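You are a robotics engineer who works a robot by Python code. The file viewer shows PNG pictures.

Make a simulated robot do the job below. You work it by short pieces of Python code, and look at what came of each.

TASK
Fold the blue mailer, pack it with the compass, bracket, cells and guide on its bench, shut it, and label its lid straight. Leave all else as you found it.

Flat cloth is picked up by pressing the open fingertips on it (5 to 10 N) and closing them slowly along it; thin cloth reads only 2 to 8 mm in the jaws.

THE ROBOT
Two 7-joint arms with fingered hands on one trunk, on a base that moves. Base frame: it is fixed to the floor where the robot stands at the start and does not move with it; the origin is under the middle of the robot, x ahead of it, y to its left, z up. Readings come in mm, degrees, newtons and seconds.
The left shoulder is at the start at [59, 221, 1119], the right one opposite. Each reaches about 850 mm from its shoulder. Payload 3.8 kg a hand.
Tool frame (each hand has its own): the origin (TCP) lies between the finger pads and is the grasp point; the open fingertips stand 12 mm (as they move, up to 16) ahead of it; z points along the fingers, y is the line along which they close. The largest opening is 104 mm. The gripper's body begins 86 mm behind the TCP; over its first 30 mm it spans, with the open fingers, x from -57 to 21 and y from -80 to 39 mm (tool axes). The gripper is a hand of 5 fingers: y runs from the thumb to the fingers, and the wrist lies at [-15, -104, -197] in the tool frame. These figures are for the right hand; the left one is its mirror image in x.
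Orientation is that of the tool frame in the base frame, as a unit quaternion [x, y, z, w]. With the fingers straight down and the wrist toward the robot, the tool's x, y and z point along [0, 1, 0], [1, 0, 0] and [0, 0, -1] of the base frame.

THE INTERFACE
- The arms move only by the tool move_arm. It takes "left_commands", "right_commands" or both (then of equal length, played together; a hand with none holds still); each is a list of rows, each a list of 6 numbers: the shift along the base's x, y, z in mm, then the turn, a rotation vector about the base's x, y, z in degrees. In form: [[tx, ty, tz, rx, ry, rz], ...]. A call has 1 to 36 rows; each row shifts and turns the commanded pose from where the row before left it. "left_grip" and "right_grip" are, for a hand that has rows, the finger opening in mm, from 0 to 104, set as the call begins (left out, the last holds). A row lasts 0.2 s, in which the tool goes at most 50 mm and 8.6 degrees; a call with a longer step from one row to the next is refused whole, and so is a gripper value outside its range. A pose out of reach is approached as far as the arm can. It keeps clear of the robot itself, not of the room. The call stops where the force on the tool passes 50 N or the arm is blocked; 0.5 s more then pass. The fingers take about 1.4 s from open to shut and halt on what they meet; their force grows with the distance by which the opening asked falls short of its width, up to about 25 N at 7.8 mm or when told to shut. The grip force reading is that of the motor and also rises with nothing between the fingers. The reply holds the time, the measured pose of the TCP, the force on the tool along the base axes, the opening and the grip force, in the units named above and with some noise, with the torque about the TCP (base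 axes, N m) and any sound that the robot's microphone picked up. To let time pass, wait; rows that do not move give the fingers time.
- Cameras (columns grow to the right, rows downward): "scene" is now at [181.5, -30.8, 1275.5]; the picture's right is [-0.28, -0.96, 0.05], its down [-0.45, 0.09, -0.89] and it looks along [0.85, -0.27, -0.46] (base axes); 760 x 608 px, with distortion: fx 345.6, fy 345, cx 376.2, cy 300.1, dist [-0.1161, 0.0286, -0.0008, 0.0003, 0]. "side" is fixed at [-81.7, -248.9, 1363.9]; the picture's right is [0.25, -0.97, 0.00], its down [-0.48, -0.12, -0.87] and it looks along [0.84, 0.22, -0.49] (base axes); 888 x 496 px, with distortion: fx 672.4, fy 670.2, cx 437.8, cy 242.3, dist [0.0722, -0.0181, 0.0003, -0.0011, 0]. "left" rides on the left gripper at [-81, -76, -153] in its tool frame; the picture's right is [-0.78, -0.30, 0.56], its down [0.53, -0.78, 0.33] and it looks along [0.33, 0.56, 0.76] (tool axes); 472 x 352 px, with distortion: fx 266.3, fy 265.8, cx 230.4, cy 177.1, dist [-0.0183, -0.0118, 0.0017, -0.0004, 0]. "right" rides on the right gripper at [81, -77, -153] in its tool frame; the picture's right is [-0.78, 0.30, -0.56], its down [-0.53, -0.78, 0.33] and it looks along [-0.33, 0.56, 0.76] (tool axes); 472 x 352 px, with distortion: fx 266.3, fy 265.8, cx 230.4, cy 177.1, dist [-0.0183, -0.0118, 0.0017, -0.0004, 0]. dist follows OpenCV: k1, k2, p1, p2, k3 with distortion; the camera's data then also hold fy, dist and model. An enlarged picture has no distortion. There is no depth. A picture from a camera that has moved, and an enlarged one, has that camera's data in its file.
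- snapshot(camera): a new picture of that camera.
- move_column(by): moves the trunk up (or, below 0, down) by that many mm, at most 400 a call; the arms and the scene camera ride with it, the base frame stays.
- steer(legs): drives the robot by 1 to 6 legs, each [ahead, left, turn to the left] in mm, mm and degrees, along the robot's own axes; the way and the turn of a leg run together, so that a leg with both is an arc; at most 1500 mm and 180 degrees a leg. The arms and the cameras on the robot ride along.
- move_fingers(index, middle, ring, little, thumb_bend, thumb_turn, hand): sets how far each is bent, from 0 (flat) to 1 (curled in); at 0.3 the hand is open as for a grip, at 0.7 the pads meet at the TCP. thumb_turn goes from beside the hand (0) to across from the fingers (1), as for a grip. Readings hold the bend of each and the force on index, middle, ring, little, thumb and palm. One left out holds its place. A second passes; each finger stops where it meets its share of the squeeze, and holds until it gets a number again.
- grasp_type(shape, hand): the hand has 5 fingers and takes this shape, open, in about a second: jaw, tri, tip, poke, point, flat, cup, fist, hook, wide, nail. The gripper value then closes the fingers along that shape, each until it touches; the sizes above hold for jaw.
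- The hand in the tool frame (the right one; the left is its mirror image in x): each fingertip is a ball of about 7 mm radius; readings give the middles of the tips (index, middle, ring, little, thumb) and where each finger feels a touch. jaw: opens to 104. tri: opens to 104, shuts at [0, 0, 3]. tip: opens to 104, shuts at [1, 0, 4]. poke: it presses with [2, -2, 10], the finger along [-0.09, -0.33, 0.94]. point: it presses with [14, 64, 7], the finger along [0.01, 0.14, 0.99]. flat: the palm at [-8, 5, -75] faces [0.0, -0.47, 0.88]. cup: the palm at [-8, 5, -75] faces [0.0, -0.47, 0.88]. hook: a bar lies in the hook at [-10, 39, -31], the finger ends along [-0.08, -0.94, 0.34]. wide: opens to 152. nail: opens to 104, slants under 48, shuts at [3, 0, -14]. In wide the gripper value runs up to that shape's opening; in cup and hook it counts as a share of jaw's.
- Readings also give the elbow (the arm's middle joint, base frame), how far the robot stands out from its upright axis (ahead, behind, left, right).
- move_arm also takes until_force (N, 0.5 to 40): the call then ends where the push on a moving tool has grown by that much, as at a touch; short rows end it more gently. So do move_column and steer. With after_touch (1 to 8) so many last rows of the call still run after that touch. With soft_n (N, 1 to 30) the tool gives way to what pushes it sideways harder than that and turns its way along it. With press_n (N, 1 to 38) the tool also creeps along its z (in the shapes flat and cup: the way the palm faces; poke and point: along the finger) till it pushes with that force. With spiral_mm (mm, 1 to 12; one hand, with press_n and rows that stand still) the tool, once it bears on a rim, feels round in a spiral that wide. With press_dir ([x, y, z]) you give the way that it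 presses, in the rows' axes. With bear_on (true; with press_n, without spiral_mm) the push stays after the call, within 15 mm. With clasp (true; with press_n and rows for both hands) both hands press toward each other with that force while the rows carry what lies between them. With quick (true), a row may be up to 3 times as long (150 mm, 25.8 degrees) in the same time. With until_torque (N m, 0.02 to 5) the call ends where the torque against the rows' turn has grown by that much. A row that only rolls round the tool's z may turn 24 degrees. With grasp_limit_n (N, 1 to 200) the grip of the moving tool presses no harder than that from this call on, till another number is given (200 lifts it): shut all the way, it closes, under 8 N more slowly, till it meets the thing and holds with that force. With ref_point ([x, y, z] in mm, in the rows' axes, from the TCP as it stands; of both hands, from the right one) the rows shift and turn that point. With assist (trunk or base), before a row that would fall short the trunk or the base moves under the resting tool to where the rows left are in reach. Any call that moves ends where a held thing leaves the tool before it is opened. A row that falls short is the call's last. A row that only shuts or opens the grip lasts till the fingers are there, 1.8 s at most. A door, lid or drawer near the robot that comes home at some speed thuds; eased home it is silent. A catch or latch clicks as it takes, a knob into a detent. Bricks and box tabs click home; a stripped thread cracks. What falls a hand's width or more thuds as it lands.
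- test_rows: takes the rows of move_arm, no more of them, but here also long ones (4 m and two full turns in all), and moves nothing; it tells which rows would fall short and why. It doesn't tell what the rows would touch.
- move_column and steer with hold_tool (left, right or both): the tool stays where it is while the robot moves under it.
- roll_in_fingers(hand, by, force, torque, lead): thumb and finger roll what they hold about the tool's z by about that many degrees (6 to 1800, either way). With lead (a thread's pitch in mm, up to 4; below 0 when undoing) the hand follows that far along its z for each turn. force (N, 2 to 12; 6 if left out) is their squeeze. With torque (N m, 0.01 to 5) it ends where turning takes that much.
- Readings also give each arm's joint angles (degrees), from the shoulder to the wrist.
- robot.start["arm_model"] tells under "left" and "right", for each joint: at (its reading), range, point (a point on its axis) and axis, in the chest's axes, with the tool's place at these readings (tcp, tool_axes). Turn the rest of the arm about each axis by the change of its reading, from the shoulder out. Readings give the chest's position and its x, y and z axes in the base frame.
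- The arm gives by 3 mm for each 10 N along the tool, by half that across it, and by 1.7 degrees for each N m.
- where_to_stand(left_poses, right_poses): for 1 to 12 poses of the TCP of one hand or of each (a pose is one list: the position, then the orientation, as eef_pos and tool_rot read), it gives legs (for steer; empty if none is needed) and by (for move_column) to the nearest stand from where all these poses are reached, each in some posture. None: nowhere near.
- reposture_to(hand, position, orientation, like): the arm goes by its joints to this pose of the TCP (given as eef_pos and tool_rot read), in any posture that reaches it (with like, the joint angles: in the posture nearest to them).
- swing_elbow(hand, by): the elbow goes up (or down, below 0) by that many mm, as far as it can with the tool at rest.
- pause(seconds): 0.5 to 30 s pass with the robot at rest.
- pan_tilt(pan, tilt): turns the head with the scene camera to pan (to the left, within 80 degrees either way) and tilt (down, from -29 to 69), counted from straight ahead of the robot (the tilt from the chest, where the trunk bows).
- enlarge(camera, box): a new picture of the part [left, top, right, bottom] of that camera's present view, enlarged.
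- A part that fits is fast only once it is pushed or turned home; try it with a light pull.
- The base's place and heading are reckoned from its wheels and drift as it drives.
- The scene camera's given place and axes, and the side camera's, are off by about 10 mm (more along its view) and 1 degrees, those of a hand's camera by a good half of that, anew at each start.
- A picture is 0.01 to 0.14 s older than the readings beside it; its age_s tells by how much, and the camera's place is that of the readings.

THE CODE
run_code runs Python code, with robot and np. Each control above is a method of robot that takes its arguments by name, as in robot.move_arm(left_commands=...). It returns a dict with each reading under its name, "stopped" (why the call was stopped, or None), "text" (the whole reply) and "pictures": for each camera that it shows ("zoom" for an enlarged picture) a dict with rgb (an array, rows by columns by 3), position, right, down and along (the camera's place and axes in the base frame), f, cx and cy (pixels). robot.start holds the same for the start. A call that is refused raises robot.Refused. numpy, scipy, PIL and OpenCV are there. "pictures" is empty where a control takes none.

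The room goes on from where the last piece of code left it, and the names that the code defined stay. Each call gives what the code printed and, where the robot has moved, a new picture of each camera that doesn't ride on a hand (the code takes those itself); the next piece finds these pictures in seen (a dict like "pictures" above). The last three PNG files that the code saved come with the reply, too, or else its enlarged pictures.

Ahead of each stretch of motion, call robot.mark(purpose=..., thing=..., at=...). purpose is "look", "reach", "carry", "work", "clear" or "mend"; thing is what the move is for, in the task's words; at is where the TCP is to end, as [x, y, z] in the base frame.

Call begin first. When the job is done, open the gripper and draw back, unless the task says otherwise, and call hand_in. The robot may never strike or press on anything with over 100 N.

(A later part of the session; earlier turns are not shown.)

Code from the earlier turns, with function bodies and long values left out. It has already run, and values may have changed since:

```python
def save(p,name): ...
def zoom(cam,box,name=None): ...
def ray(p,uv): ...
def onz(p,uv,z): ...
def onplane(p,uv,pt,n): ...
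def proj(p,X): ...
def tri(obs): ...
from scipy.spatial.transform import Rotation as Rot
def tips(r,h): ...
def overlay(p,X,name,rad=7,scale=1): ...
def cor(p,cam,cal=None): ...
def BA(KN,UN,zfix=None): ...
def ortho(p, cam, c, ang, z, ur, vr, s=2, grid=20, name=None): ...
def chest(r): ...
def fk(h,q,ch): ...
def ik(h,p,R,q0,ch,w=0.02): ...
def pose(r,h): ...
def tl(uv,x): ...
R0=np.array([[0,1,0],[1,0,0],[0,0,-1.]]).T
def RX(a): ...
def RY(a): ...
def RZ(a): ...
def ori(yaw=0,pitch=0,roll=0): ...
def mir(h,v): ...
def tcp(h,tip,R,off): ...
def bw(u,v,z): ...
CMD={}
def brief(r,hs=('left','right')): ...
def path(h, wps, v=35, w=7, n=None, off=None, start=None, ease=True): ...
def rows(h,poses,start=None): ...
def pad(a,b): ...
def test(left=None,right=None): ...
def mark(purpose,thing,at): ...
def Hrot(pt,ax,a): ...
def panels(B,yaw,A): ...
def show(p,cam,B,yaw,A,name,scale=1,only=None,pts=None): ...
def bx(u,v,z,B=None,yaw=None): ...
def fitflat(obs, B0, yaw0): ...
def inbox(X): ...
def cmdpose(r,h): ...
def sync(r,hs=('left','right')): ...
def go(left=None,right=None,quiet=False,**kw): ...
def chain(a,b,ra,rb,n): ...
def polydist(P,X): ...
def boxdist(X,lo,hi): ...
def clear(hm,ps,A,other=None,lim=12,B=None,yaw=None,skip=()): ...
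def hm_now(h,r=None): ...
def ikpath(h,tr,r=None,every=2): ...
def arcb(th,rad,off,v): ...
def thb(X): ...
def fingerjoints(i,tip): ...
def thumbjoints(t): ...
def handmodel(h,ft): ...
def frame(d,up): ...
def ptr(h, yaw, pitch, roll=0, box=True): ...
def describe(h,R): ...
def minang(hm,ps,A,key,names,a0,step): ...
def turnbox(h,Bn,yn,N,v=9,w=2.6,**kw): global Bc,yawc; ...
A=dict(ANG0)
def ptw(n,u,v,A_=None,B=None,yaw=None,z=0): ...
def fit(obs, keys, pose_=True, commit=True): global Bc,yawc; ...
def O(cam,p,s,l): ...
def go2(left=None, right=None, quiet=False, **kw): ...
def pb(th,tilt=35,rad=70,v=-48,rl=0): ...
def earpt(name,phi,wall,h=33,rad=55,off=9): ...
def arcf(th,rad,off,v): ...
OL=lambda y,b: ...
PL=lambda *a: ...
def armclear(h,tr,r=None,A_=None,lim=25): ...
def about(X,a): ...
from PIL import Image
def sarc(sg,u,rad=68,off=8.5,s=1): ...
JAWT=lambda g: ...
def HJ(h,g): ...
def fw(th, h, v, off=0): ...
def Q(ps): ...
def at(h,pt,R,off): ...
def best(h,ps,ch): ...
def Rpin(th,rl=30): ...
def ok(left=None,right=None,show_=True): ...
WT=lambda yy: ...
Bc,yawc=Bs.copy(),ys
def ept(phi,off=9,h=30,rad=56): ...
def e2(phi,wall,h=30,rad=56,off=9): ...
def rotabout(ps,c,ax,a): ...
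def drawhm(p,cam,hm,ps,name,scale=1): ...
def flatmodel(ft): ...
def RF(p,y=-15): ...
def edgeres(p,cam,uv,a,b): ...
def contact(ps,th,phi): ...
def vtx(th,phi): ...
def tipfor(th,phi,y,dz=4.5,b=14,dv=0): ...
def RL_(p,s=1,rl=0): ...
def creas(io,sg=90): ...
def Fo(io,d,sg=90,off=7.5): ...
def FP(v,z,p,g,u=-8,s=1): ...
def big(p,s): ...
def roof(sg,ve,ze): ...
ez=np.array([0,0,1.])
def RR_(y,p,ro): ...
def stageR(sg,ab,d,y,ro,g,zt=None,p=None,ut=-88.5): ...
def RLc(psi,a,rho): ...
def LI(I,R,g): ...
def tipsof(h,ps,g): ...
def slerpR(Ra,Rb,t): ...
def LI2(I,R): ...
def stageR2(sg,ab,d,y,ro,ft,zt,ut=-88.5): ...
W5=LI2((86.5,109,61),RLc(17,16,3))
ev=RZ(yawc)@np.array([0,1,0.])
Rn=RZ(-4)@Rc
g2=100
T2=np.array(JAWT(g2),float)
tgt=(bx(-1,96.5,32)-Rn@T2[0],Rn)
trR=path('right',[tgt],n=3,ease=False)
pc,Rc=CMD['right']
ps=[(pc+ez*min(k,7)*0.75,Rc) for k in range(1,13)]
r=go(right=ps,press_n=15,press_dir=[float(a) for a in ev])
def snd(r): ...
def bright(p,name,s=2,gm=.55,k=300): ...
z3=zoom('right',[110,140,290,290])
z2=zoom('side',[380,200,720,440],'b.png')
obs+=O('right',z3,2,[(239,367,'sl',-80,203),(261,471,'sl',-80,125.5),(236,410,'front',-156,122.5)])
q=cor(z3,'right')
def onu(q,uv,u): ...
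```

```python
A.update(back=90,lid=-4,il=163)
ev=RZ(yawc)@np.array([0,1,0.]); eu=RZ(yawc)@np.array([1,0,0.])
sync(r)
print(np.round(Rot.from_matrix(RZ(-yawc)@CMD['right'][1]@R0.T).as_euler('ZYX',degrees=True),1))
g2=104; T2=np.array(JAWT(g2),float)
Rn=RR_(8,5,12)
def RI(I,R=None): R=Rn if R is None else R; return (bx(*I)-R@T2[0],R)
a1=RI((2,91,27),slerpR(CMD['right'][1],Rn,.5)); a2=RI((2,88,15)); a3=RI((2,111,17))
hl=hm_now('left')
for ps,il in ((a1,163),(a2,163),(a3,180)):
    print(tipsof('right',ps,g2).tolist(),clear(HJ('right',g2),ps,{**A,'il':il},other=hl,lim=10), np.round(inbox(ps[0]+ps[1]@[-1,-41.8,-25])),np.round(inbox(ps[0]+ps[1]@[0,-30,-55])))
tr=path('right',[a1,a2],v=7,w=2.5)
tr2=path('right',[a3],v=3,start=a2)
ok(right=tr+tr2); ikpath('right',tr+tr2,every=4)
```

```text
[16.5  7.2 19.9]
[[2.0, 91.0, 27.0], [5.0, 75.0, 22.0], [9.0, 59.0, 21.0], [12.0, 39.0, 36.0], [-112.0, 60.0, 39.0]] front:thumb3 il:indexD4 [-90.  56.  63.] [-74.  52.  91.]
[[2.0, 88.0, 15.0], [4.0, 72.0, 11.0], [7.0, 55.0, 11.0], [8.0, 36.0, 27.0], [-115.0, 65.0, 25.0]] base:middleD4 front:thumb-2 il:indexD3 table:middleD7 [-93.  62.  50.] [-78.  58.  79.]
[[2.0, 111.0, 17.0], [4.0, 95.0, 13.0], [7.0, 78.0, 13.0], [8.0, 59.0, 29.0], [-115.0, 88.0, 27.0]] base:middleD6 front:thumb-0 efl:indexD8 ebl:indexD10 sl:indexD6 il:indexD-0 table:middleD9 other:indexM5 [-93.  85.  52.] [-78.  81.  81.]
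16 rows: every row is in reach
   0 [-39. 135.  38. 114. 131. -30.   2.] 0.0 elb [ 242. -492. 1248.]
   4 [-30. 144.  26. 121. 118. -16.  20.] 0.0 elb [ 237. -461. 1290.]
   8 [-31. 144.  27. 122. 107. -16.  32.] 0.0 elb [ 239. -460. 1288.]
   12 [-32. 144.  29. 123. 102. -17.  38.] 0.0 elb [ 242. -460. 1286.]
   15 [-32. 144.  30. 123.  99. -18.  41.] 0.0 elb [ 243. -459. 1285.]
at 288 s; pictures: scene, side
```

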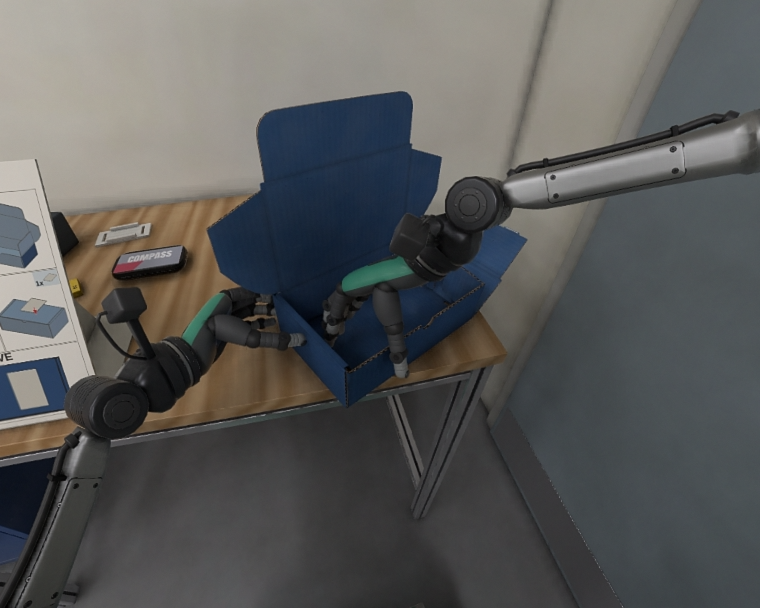

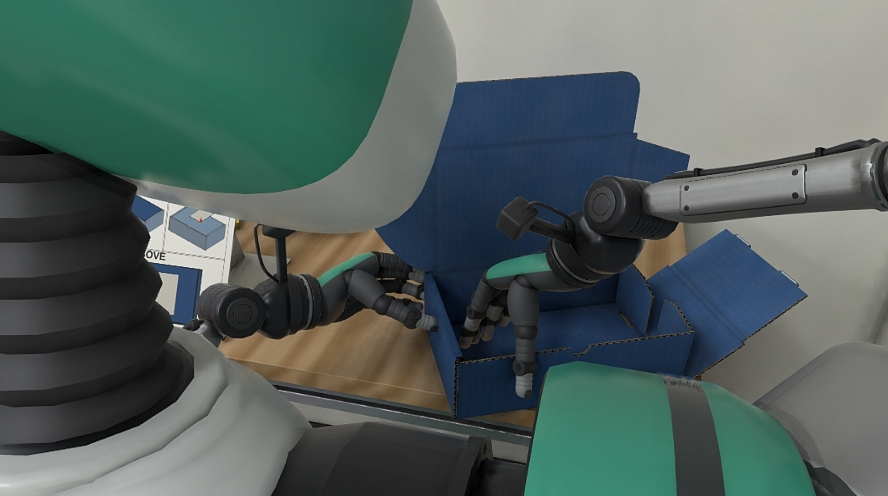

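```python
Rn=RR_(9,-2,12)
a1=RI((-1,91,27),slerpR(CMD['right'][1],Rn,.5)); a2=RI((-1,88,15)); a3=RI((0,110,17))
for ps,il in ((a1,163),(a2,163),(a3,180)):
    print(tipsof('right',ps,g2).tolist(),clear(HJ('right',g2),ps,{**A,'il':il},other=hl,lim=10), np.round(inbox(ps[0]+ps[1]@[0,-30,-55])))
tr=path('right',[a1,a2],v=7,w=2.5)
tr2=path('right',[a3],v=3.2,start=a2)
if ok(right=tr+tr2):
    mark('work','mailer left inner wall',a3[0])
    CMD['left']=W5
    r=go2(right=tr+tr2+[a3],left=[W5],right_grip=104,left_grip=76)
    print(np.round(inbox(tips(r,'right'))),np.round(inbox(tips(r,'left')))); snd(r)
z3=zoom('right',[110,140,290,290]); bright(z3,'a.png')
z2=zoom('side',[380,200,720,440],'b.png')
```

```text
[[-1.0, 91.0, 27.0], [2.0, 75.0, 22.0], [7.0, 59.0, 21.0], [9.0, 39.0, 36.0], [-116.0, 59.0, 32.0]] front:thumb4 il:indexD4 [-81.  51.  86.]
[[-1.0, 88.0, 15.0], [2.0, 72.0, 11.0], [5.0, 55.0, 11.0], [5.0, 36.0, 27.0], [-118.0, 63.0, 11.0]] base:middleD4 front:thumb-3 il:indexD3 table:middleD7 [-88.  56.  68.]
[[0.0, 110.0, 17.0], [3.0, 94.0, 13.0], [6.0, 77.0, 13.0], [6.0, 58.0, 29.0], [-117.0, 85.0, 13.0]] base:middleD6 front:thumb-2 efl:indexD8 sl:indexD7 il:indexD1 table:middleD9 other:indexM8 [-87.  78.  70.]
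17 rows: every row is in reach
t 291.7 stopped: None
  left [525.2, -86.6, 924.1] F [-4.6, 9.2, 1.6] M [0.01, 0.07, -0.53] gap 71.6 gf 0.1 ff [0.1, 0.2, 0.1, 0.0, 10.5, 0.0] elb [117. 204. 835.]
  right [443.9, -159.7, 881.9] F [7.1, -8.5, 1.7] M [0.14, -0.17, -0.6] gap 94.5 gf 0.1 ff [10.2, 0.1, 0.0, 0.1, 2.3, 0.0] elb [ 232. -502. 1245.]
  extra {'left_touch': [None, None, None, None, [0.1, -50.0, 8.8]], 'right_touch': [[10.2, 58.2, 9.0], None, None, None, [1.2, -33.5, -57.4]], "left joints allow a turn about the tool's z of": [20.0, -130.0], "right joints allow a turn about the tool's z of": [80.0, 0.0]}
[[  -5.  105.   18.]
 [   5.   90.   15.]
 [   6.   72.   15.]
 [   3.   53.   29.]
 [-115.   83.   16.]] [[ 88. 103.  64.]
 [ 88. 109.  47.]
 [ 88. 117.  33.]
 [ 90. 133.  22.]
 [  3. 134.  60.]]
SOUND: []
at 293 s; pictures: scene, side, a.png, b.png
```

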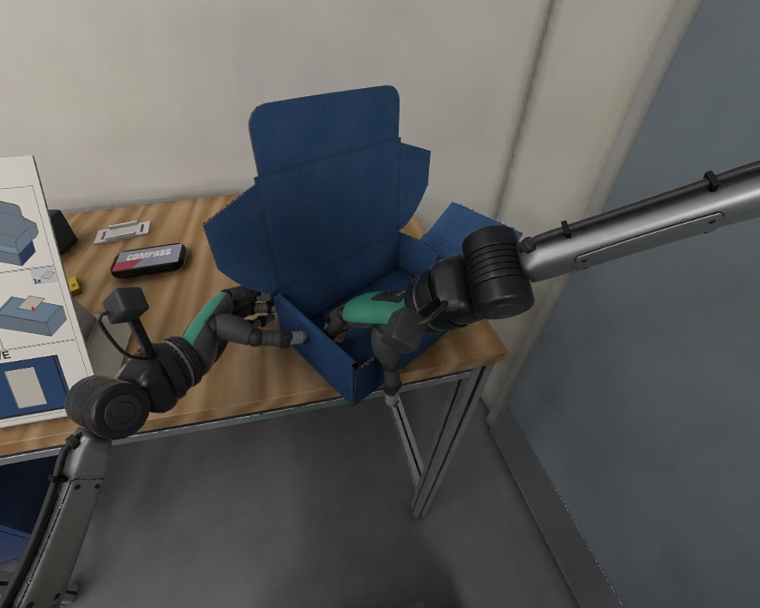

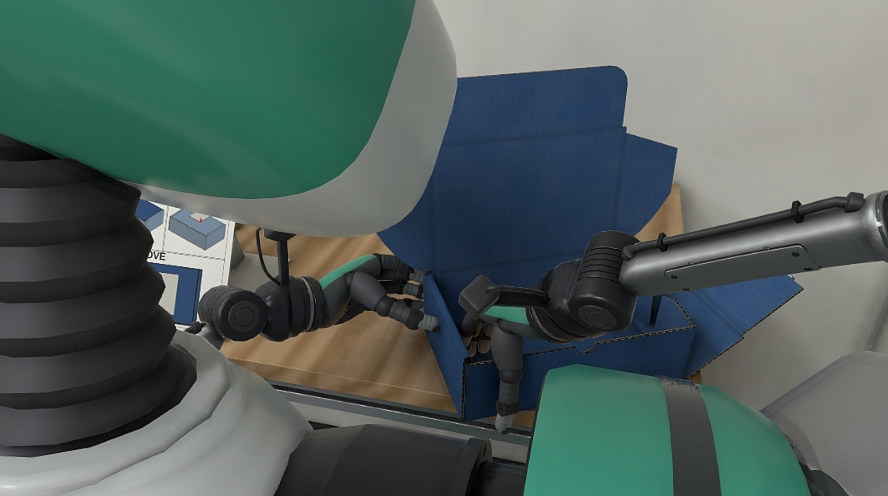

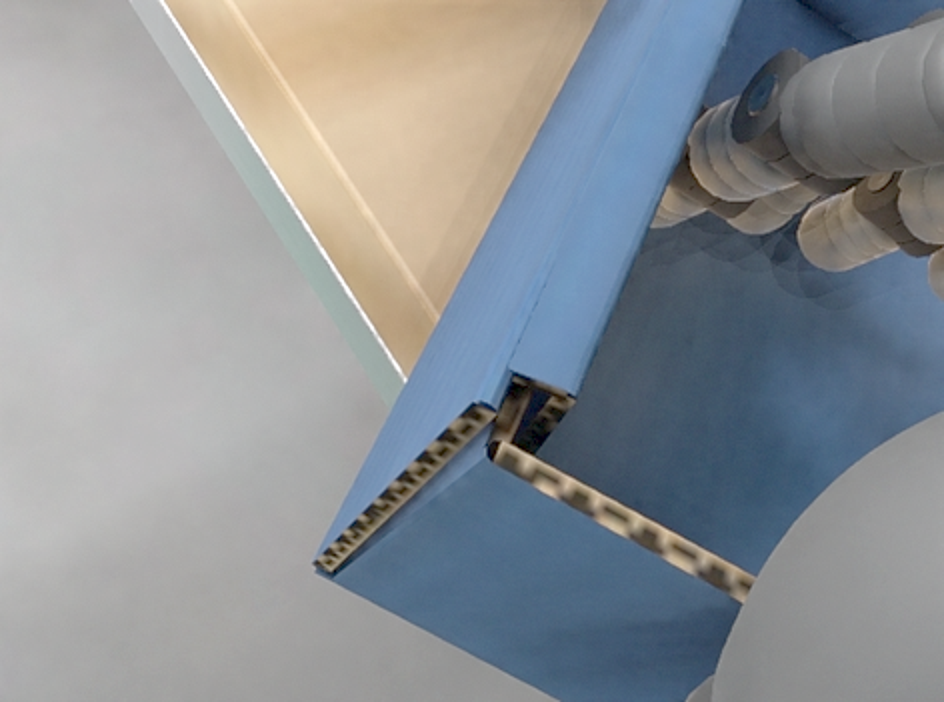

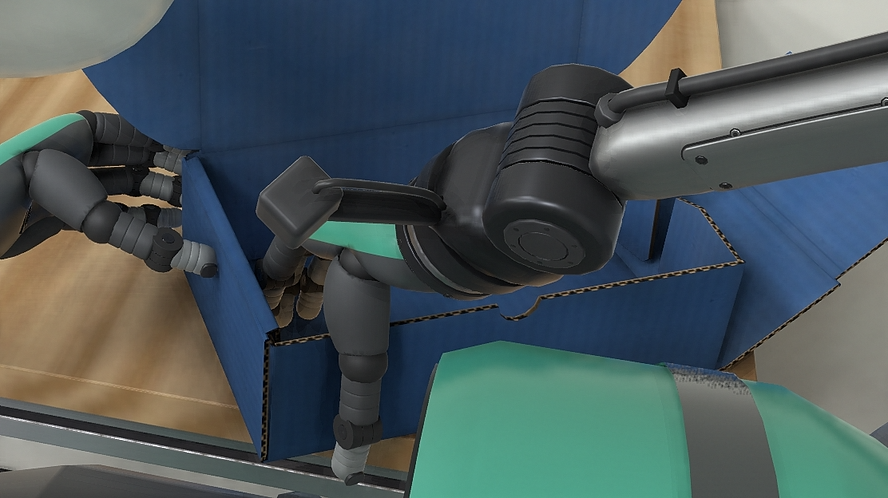

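```python
z1=zoom('scene',[190,80,550,420],'c.png')
obs=O('side',z2,1,[(264,335,'sl',-80,203),(263,461,'sl',-80,125.5),(272,342,'front',-156,122.5),(744,262,'front',-156,-122.5),(184,156,'sl',80,203)])
obs+=O('right',z3,2,[(480,407,'sl',-80,203),(322,567,'sl',-80,125.5),(494,450,'front',-156,122.5)])
fit(obs,['sl','front'],commit=True)
print(np.round(inbox(tips(r,'right'))),np.round(inbox(tips(r,'left'))))
show(z3,'right',Bc,yawc,{**A,'il':180},'a.png',2,only=['il','sl','front','base'])
pl=robot.snapshot(camera='left')['pictures']['left']; show(pl,'left',Bc,yawc,A,'b.png',2.5,only=['back','il','sl','wl'],pts=tips(r,'left'))
```

```text
fit [ 534.7 -216.9  863.3] 29.6 {'sl': np.float64(89.7), 'front': np.float64(85.1)} res [ 1.7  3.4  1.4  2.   1.   3.   0.1  0.6 -0.2  2.4  1.5 -3.7  1.2 -1.6  0.  -3.2]
[[   2.  106.   18.]
 [  10.   89.   15.]
 [  10.   72.   15.]
 [   6.   53.   29.]
 [-110.   90.   16.]] [[ 94.  98.  64.]
 [ 94. 104.  47.]
 [ 95. 111.  33.]
 [ 97. 128.  22.]
 [ 11. 134.  60.]]
at 294 s; pictures: c.png, a.png, b.png
```

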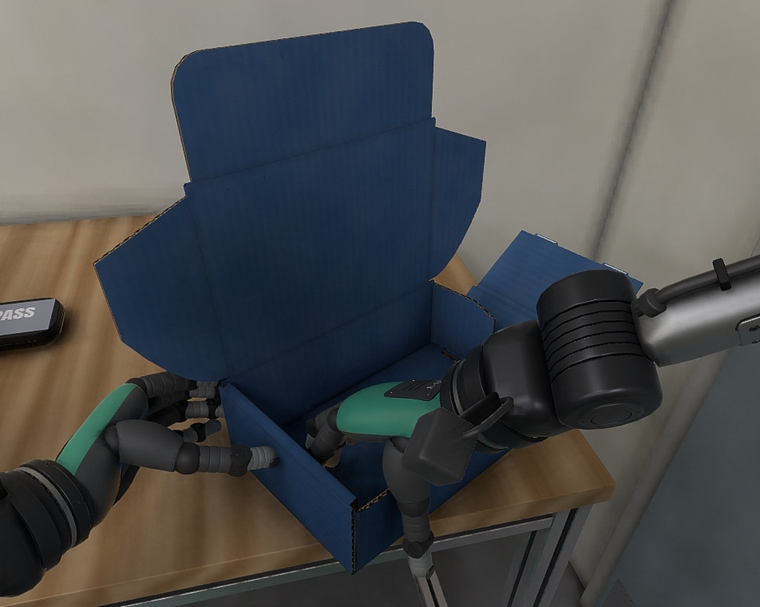

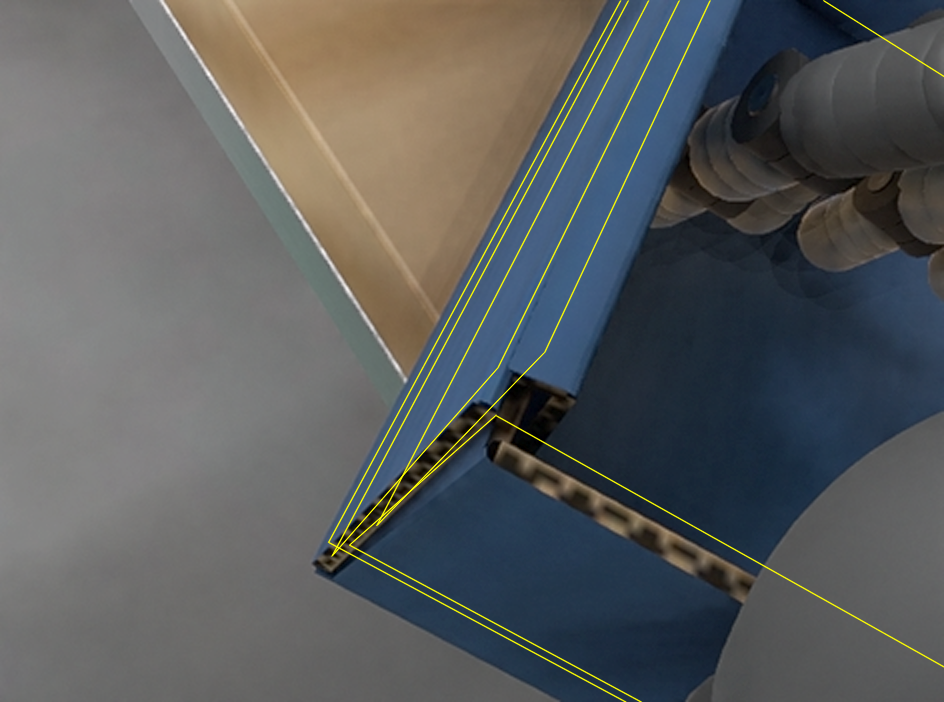

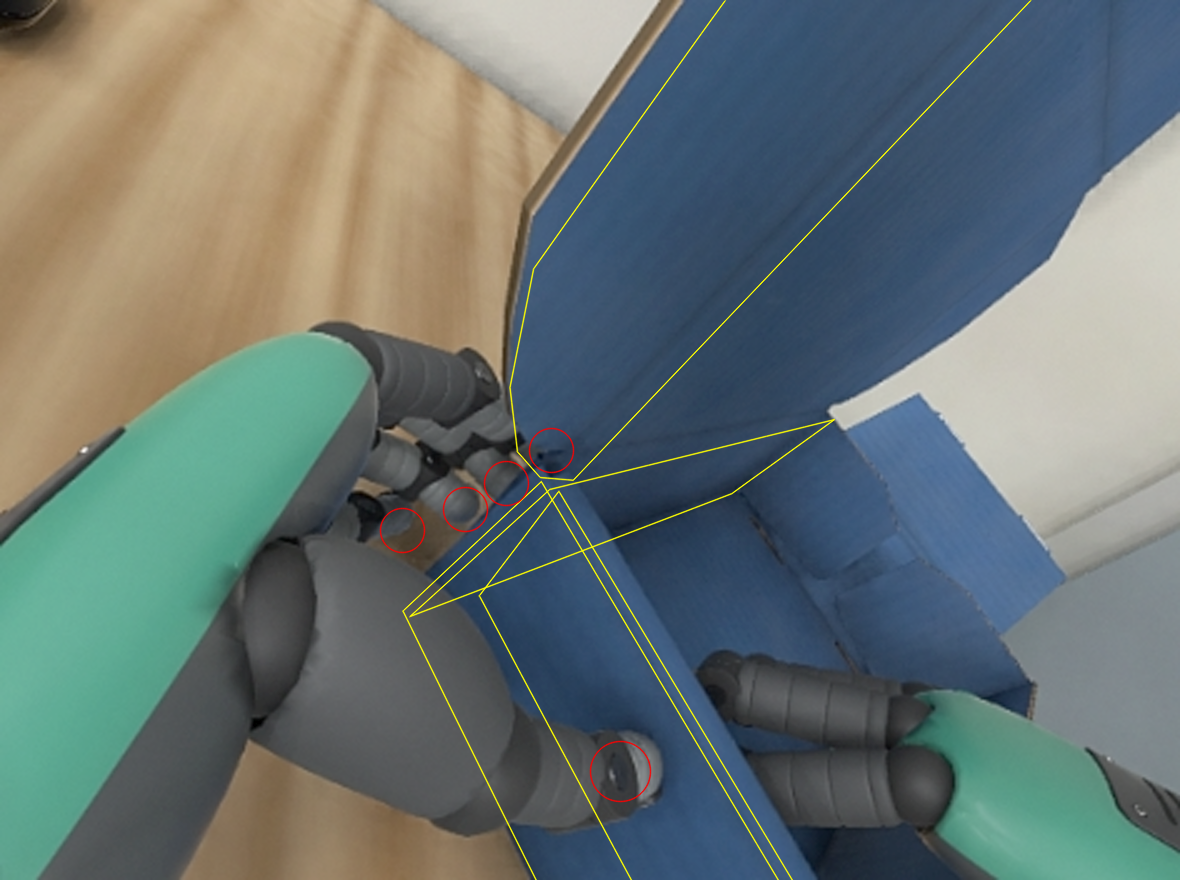

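```python
ev=RZ(yawc)@np.array([0,1,0.]); eu=RZ(yawc)@np.array([1,0,0.])
pc,Rc=a3
print(np.round(CMD['right'][0]-pc,1))
pc,Rc=CMD['right']
ps=[(pc+ev*2*k+eu*0.8*k,Rc) for k in range(1,5)]; ps+=[(ps[-1][0]-ez*1.5*k,Rc) for k in (1,2)]; ps+=[ps[-1]]*2
if ok(right=ps):
    r=go2(right=ps,right_grip=104)
    print(np.round(inbox(tips(r,'right'))),np.round(inbox(tips(r,'left')))); snd(r)
z3=zoom('right',[140,140,320,290]); bright(z3,'a.png')
z2=zoom('side',[380,200,720,440],'b.png')
```

```text
[0. 0. 0.]
8 rows: every row is in reach
t 295.8 stopped: None
  left [525.0, -85.7, 922.0] F [-3.5, 12.2, -1.3] M [0.02, -0.06, -0.67] gap 74.0 gf 0.0 ff [0.1, 0.0, 0.0, 0.0, 12.5, 0.0] elb [112. 204. 836.]
  right [442.7, -152.6, 880.4] F [4.1, -12.8, 3.3] M [0.07, -0.2, -0.75] gap 100.1 gf 0.0 ff [13.2, 0.1, 0.0, 0.0, 4.0, 0.0] elb [ 236. -501. 1239.]
  extra {'left_mean force': [-3.85, 12.23, -0.88], 'left_touch': [None, None, None, None, [-2.1, -49.2, 10.1]], 'right_mean force': [4.43, -12.92, 2.98], 'right_touch': [[9.3, 55.4, 9.3], None, None, None, [4.3, -29.4, -60.3]], "right joints allow a turn about the tool's z of": [80.0, 0.0]}
[[   2.  112.   16.]
 [  12.   96.   13.]
 [  12.   78.   14.]
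 [  10.   59.   28.]
 [-107.   98.   13.]] [[ 97.  98.  62.]
 [ 99. 103.  44.]
 [100. 110.  30.]
 [105. 126.  20.]
 [ 13. 131.  59.]]
SOUND: []
at 296 s; pictures: scene, side, a.png, b.png
```

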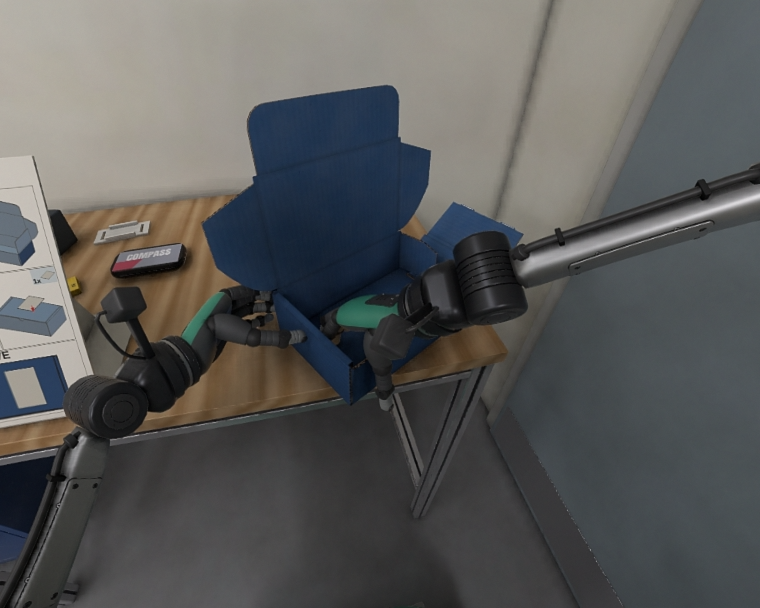

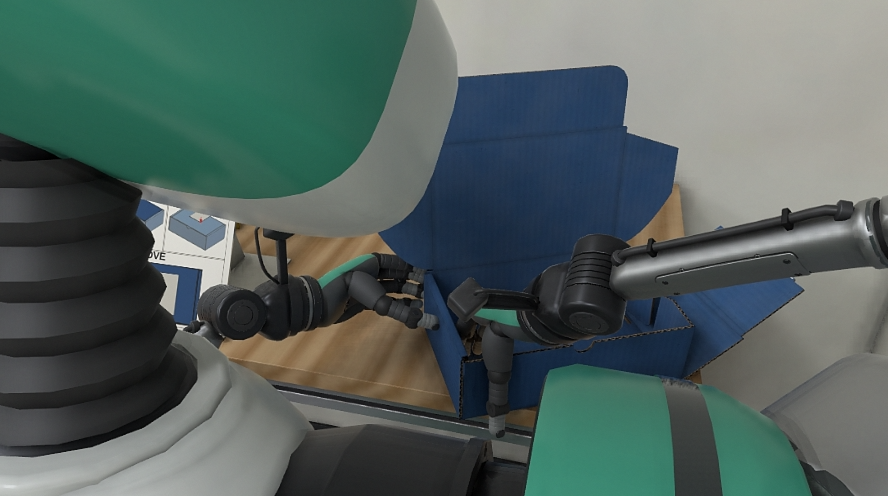

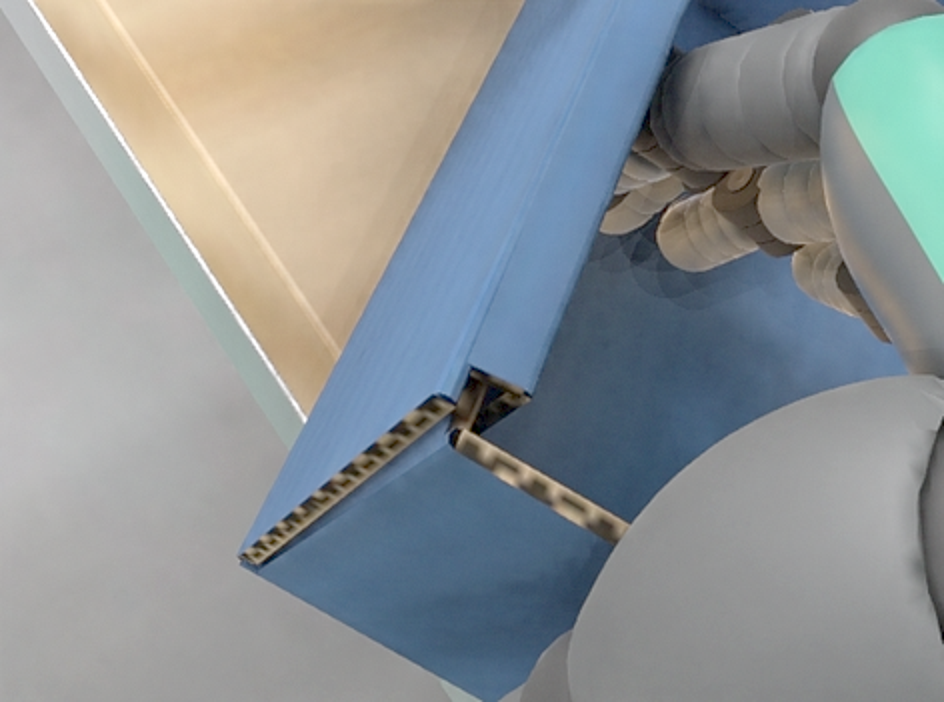

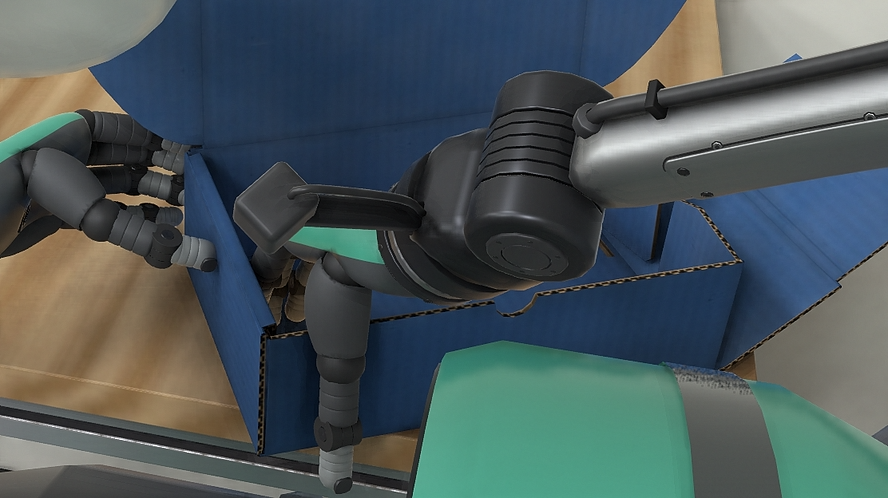

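```python
print([l for l in r['text'].split('\n')][-14:])
print(r['left_fingertips'],r['right_fingertips'])
obs=O('side',z2,1,[(262,333,'sl',-80,203),(260,456,'sl',-80,125.5),(270,337,'front',-156,122.5),(741,261,'front',-156,-122.5),(186,152,'sl',80,203)])
fit(obs,['sl','front'],commit=True); A['il']=180
print(np.round(inbox(tips(r,'right'))),np.round(inbox(tips(r,'left'))))
ftL=np.array(r['left_fingertips'],float)
print('cmd thumb',np.round(inbox(CMD['left'][0]+CMD['left'][1]@ftL[4]),1),'cmd Rindex',np.round(inbox(CMD['right'][0]+CMD['right'][1]@np.array(r['right_fingertips'][0])),1))
def LT(T,R): return (bx(*T)-R@ftL[4],R)
hr=hm_now('right'); hmL=hm_now('left')[0]
A.update(back=86,lid=-2)
for T,a in [((15,133,62),(15,16,4)),((16,133,76),(13,17,12)),((18,128,86),(10,18,18)),((19,120.5,88),(8,18,20)),((19,120,82),(8,18,18))]:
    ps=LT(T,RLc(*a)); print(np.round(inbox(ps[0]+ftL@ps[1].T))[[0,3,4]].tolist(),clear(hmL,ps,A,other=hr,lim=10))
```

```text
['right_shape: jaw', 'right_bend: [0.36, 0.3, 0.3, 0.32, 0.31, 0.97]', 'right_finger forces: [13.2, 0.1, 0.0, 0.0, 4.0, 0.0]', 'right_fingertips: [[6.4, 51.0, 4.6], [-10.8, 59.9, 4.2], [-27.9, 58.7, -0.2], [-42.9, 56.0, -18.1], [0.5, -59.4, 1.9]]', 'right_touch: [[9.3, 55.4, 9.3], -, -, -, [4.3, -29.4, -60.3]]', 'right_joint angles: [-39.2, 132.8, 35.7, 128.2, 66.7, -21.0, 62.8]', 'right_elbow: [235.5, -500.9, 1238.6]', "right joints allow a turn about the tool's z of: [80.0, 0.0]", 'trunk travel left (down, up): [-201.0, 256.0]', 'robot x, y, heading: [-0.1, -80.7, 0.3]', 'stands out: [592.0, 316.0, 344.0, 500.0]', 'chest position: [21.4, -78.1, 1125.4]', 'chest axes: [[0.9849, 0.0014, -0.1731], [-0.0014, 1.0, 0.0], [0.1731, 0.0002, 0.9849]]', 'head pan, tilt: [-13.9, 32.9]']
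[[-6.4, 45.0, 4.0], [11.7, 45.9, 4.1], [27.6, 45.6, 1.1], [42.1, 44.9, -12.0], [1.1, -45.1, 3.9]] [[6.4, 51.0, 4.6], [-10.8, 59.9, 4.2], [-27.9, 58.7, -0.2], [-42.9, 56.0, -18.1], [0.5, -59.4, 1.9]]
fit [ 539.2 -216.3  863.3] 28.2 {'sl': np.float64(89.4), 'front': np.float64(85.7)} res [-0.  -0.1  0.6 -0.5 -0.7  0.3  0.1 -0.1  0.1  0.4]
[[  -5.  114.   16.]
 [   6.   97.   13.]
 [   6.   80.   14.]
 [   5.   61.   28.]
 [-114.   97.   13.]] [[ 90. 102.  62.]
 [ 92. 107.  44.]
 [ 93. 114.  30.]
 [ 98. 130.  20.]
 [  5. 133.  59.]]
cmd thumb [  5.6 128.3  58.9] cmd Rindex [ -4.6 116.8  14.3]
[[102.0, 109.0, 63.0], [106.0, 138.0, 21.0], [15.0, 133.0, 62.0]] ebl:thumbD-4 sl:thumbD-2 il:thumbD4
[[104.0, 116.0, 65.0], [101.0, 147.0, 24.0], [16.0, 133.0, 76.0]] ebl:thumbD1 sl:thumbD-2 il:thumbD4
[[106.0, 119.0, 66.0], [96.0, 151.0, 27.0], [18.0, 128.0, 86.0]] ebl:thumbD9 sl:thumbD1 il:thumbD4
[[106.0, 116.0, 65.0], [94.0, 147.0, 27.0], [19.0, 120.0, 88.0]] back:ringD9 ebl:ringD9 sl:thumbD4 il:thumbD3
[[107.0, 114.0, 62.0], [96.0, 145.0, 23.0], [19.0, 120.0, 82.0]] back:ringD10 ebl:thumbD7 sl:thumbD-0 il:thumbD-3
at 296 s; pictures: none, as the robot has not moved
```

```python
ev=RZ(yawc)@np.array([0,1,0.]); eu=RZ(yawc)@np.array([1,0,0.])
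wp=[LT(T,RLc(*a)) for T,a in [((7,134.5,63),(16,16,4.5)),((8,135,77),(14,17,12)),((10,129.5,87.5),(11,18,18)),((11,120.5,87.5),(8,18,19))]]
for ps in wp: print(np.round(inbox(ps[0]+ftL@ps[1].T))[[0,3,4]].tolist(),clear(hmL,ps,A,other=hr,lim=10))
trL=path('left',wp,v=7,w=3)
pc,Rc=CMD['right']; trR=[(pc-ev*1.2,Rc),(pc-ev*2.4,Rc)]
if ok(left=trL,right=trR):
    mark('work','mailer left ridge',wp[-1][0]-ez*4)
    r=go2(left=trL,right=trR,quiet=True)
    print(np.round(inbox(tips(r,'right'))[0]),np.round(inbox(tips(r,'left'))[4]),r['left_finger forces'],r['right_finger forces']); snd(r)
    z2=zoom('side',[380,200,720,440],'b.png')
    pl=robot.snapshot(camera='left')['pictures']['left']; show(pl,'left',None,yawc,A,'c.png',2.5)
    z3=zoom('right',[140,60,340,290]); bright(z3,'a.png')
```

```text
[[94.0, 109.0, 63.0], [98.0, 138.0, 21.0], [7.0, 135.0, 63.0]] back:indexD2 lid:indexD7 efl:thumbD10 ebl:thumbD-3 wl:indexD9 sl:thumbD-1 il:thumbD6 other:thumbD8
[[96.0, 116.0, 66.0], [93.0, 147.0, 25.0], [8.0, 135.0, 77.0]] back:middleD3 lid:indexD6 ebl:middleD3 wl:indexD7 sl:thumbD-0 il:thumbD6
[[98.0, 119.0, 68.0], [88.0, 151.0, 29.0], [10.0, 129.0, 88.0]] back:middleD3 lid:indexD7 ebl:middleD3 wl:indexD8 sl:thumbD3 il:thumbD6
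[[99.0, 115.0, 66.0], [87.0, 146.0, 28.0], [11.0, 121.0, 88.0]] back:ringD2 lid:indexD8 ebl:ringD2 wl:indexD9 sl:ringD2 il:thumbD2 other:thumbD10
10 rows: every row is in reach
right off by [-4.1  3.6 -0.8]
[ -1. 120.  15.] [ 10. 119.  89.] [0.0, 0.0, 0.0, 0.0, 0.0, 0.0] [0.0, 0.0, 0.1, 0.0, 1.1, 0.0]
SOUND: []
at 299 s; pictures: scene, side, b.png, c.png, a.png
```

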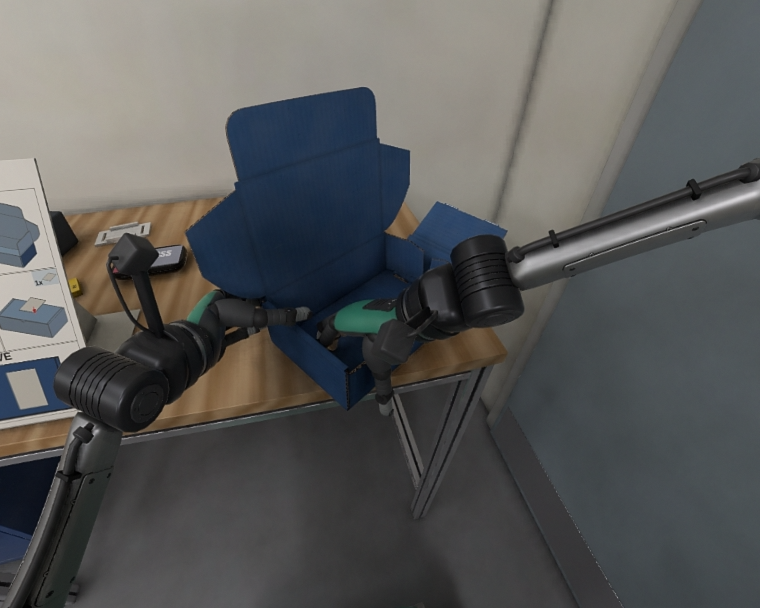

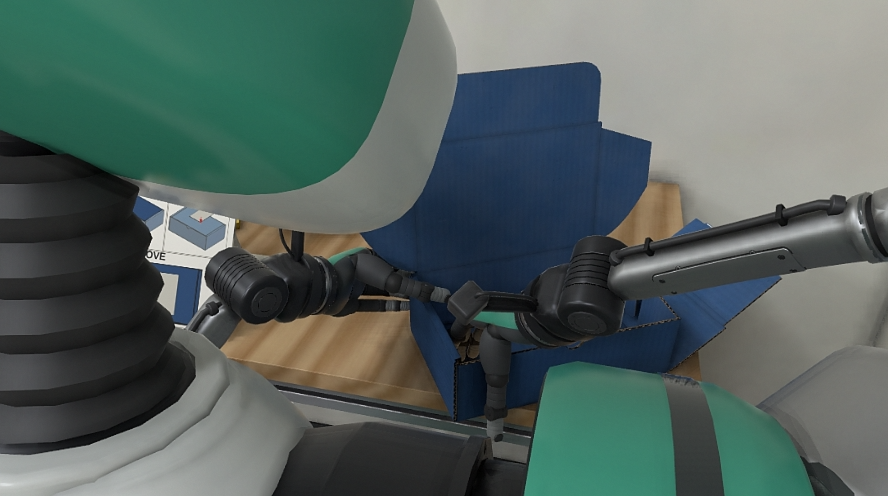

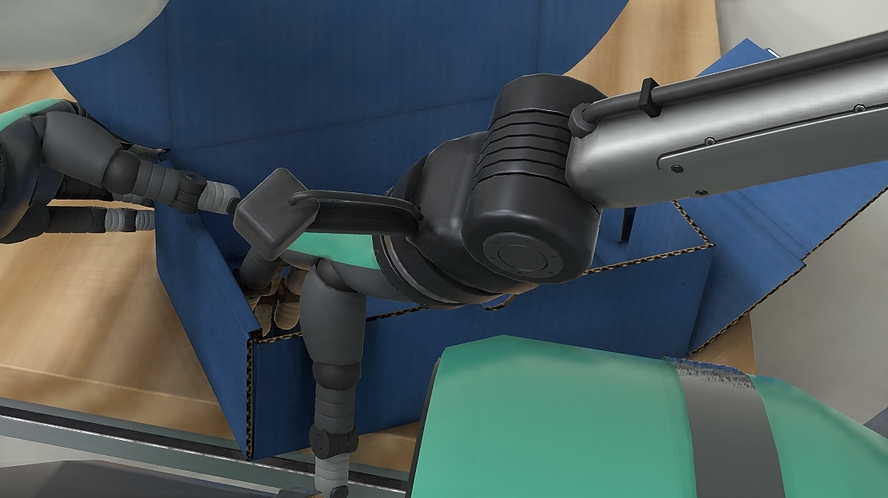

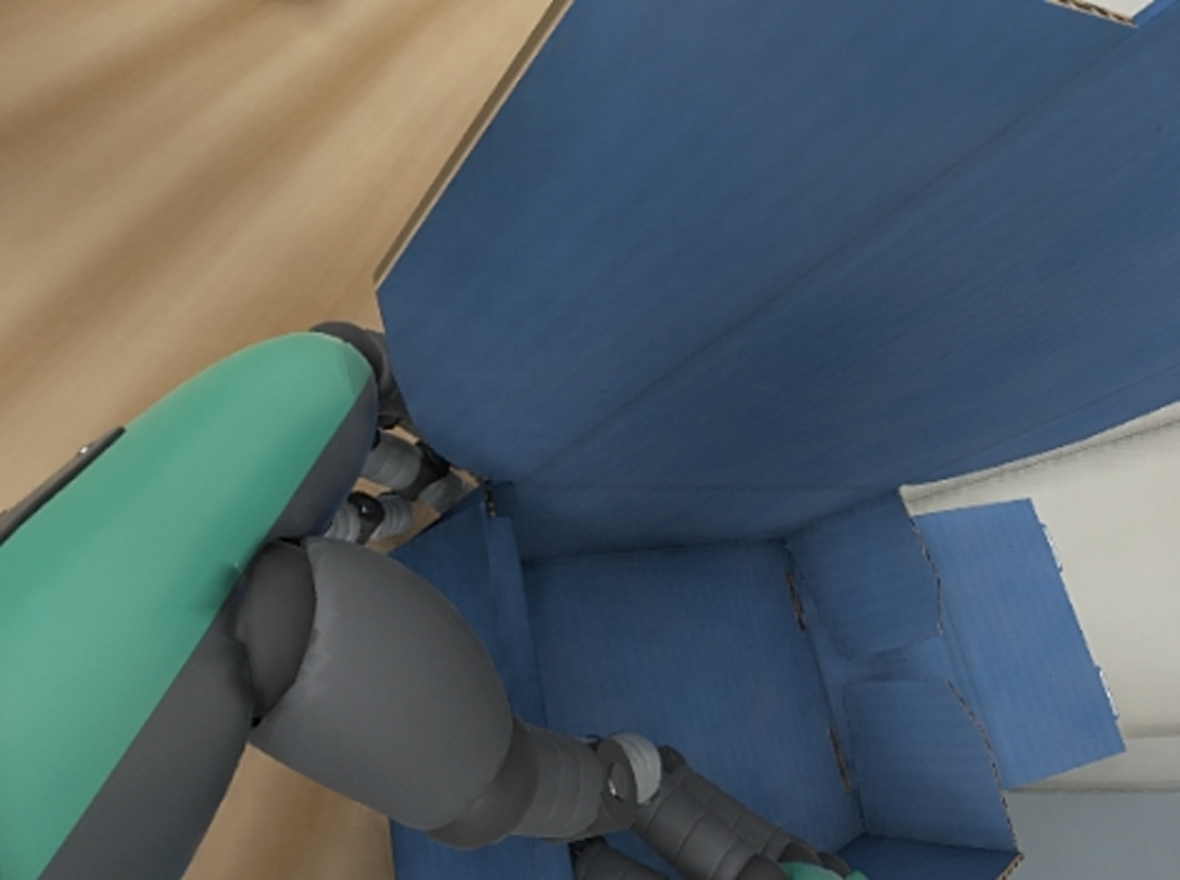

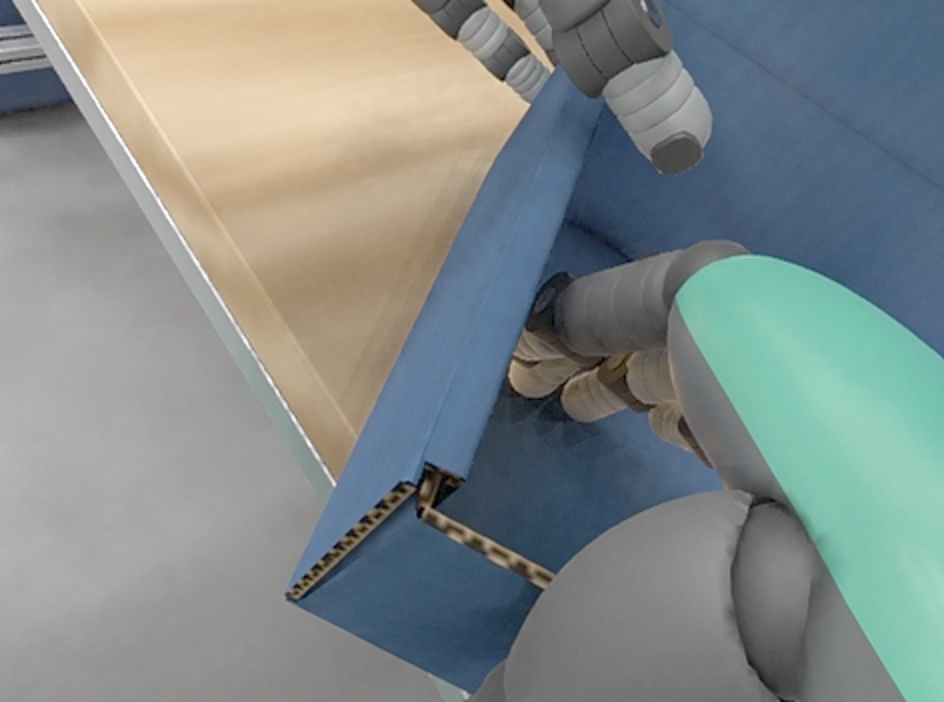

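```python
obs=O('side',z2,1,[(250,336,'sl',-80,203),(249,459,'sl',-80,125.5),(257,342,'front',-156,122.5),(715,245,'front',-156,-122.5),(157,162,'sl',80,203),(157,272,'sl',80,125.5)])
obs+=O('left',pl,2.5,[(783,540,'base',77.5,-121),(901,486,'back',156,-122.5),(1019,856,'front',-156,-122.5),(487,480,'back',156,122.5)])
obs+=O('right',z3,2,[(406,487,'sl',-80,203),(291,599,'sl',-80,125.5),(421,512,'front',-156,122.5)])
fit(obs,['sl','front','back'],commit=True)
print(np.round(inbox(tips(r,'right'))),np.round(inbox(tips(r,'left'))))
show(pl,'left',Bc,yawc,A,'c.png',2.5,pts=tips(r,'left'))
zz=zoom('right',[200,215,260,270]); bright(zz,'a.png')
zz=zoom('left',[170,170,250,250]); bright(zz,'b.png')
brief(r)
```

```text
fit [ 538.4 -202.8  863.3] 32.5 {'sl': np.float64(89.6), 'front': np.float64(85.2), 'back': np.float64(82.8)} res [ 1.   1.6  1.2  1.4  1.   1.4 -0.3  0.4 -0.1 -0.8  2.2 -0.1 -2.5  0.5 -1.7 -0.   0.9 -0.5  1.2  0.4  0.5 -2.5 -0.4 -0.8 -1.4 -1.7]
[[   2.  108.   15.]
 [   6.   92.   11.]
 [   5.   74.   11.]
 [   3.   56.   25.]
 [-114.   97.   11.]] [[100.  94.  66.]
 [ 96. 100.  50.]
 [ 92. 109.  37.]
 [ 90. 126.  28.]
 [ 12. 106.  89.]]
t 298.4 stopped: None
  left [529.4, -84.4, 939.1] F [0.6, 0.5, -0.9] M [0.03, -0.02, 0.01] gap 74.0 gf 0.1 ff [0.0, 0.0, 0.0, 0.0, 0.0, 0.0] elb [133. 196. 843.]
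  right [439.0, -149.0, 878.2] F [-0.1, -0.3, 1.4] M [0.0, 0.01, 0.0] gap 96.6 gf 0.1 ff [0.0, 0.0, 0.1, 0.0, 1.1, 0.0] elb [ 238. -496. 1243.]
  extra {'right_touch': [None, None, None, None, [7.3, -26.8, -61.1]], "left joints allow a turn about the tool's z of": [360.0, -100.0], "right joints allow a turn about the tool's z of": [80.0, 0.0]}
at 299 s; pictures: c.png, a.png, b.png
```

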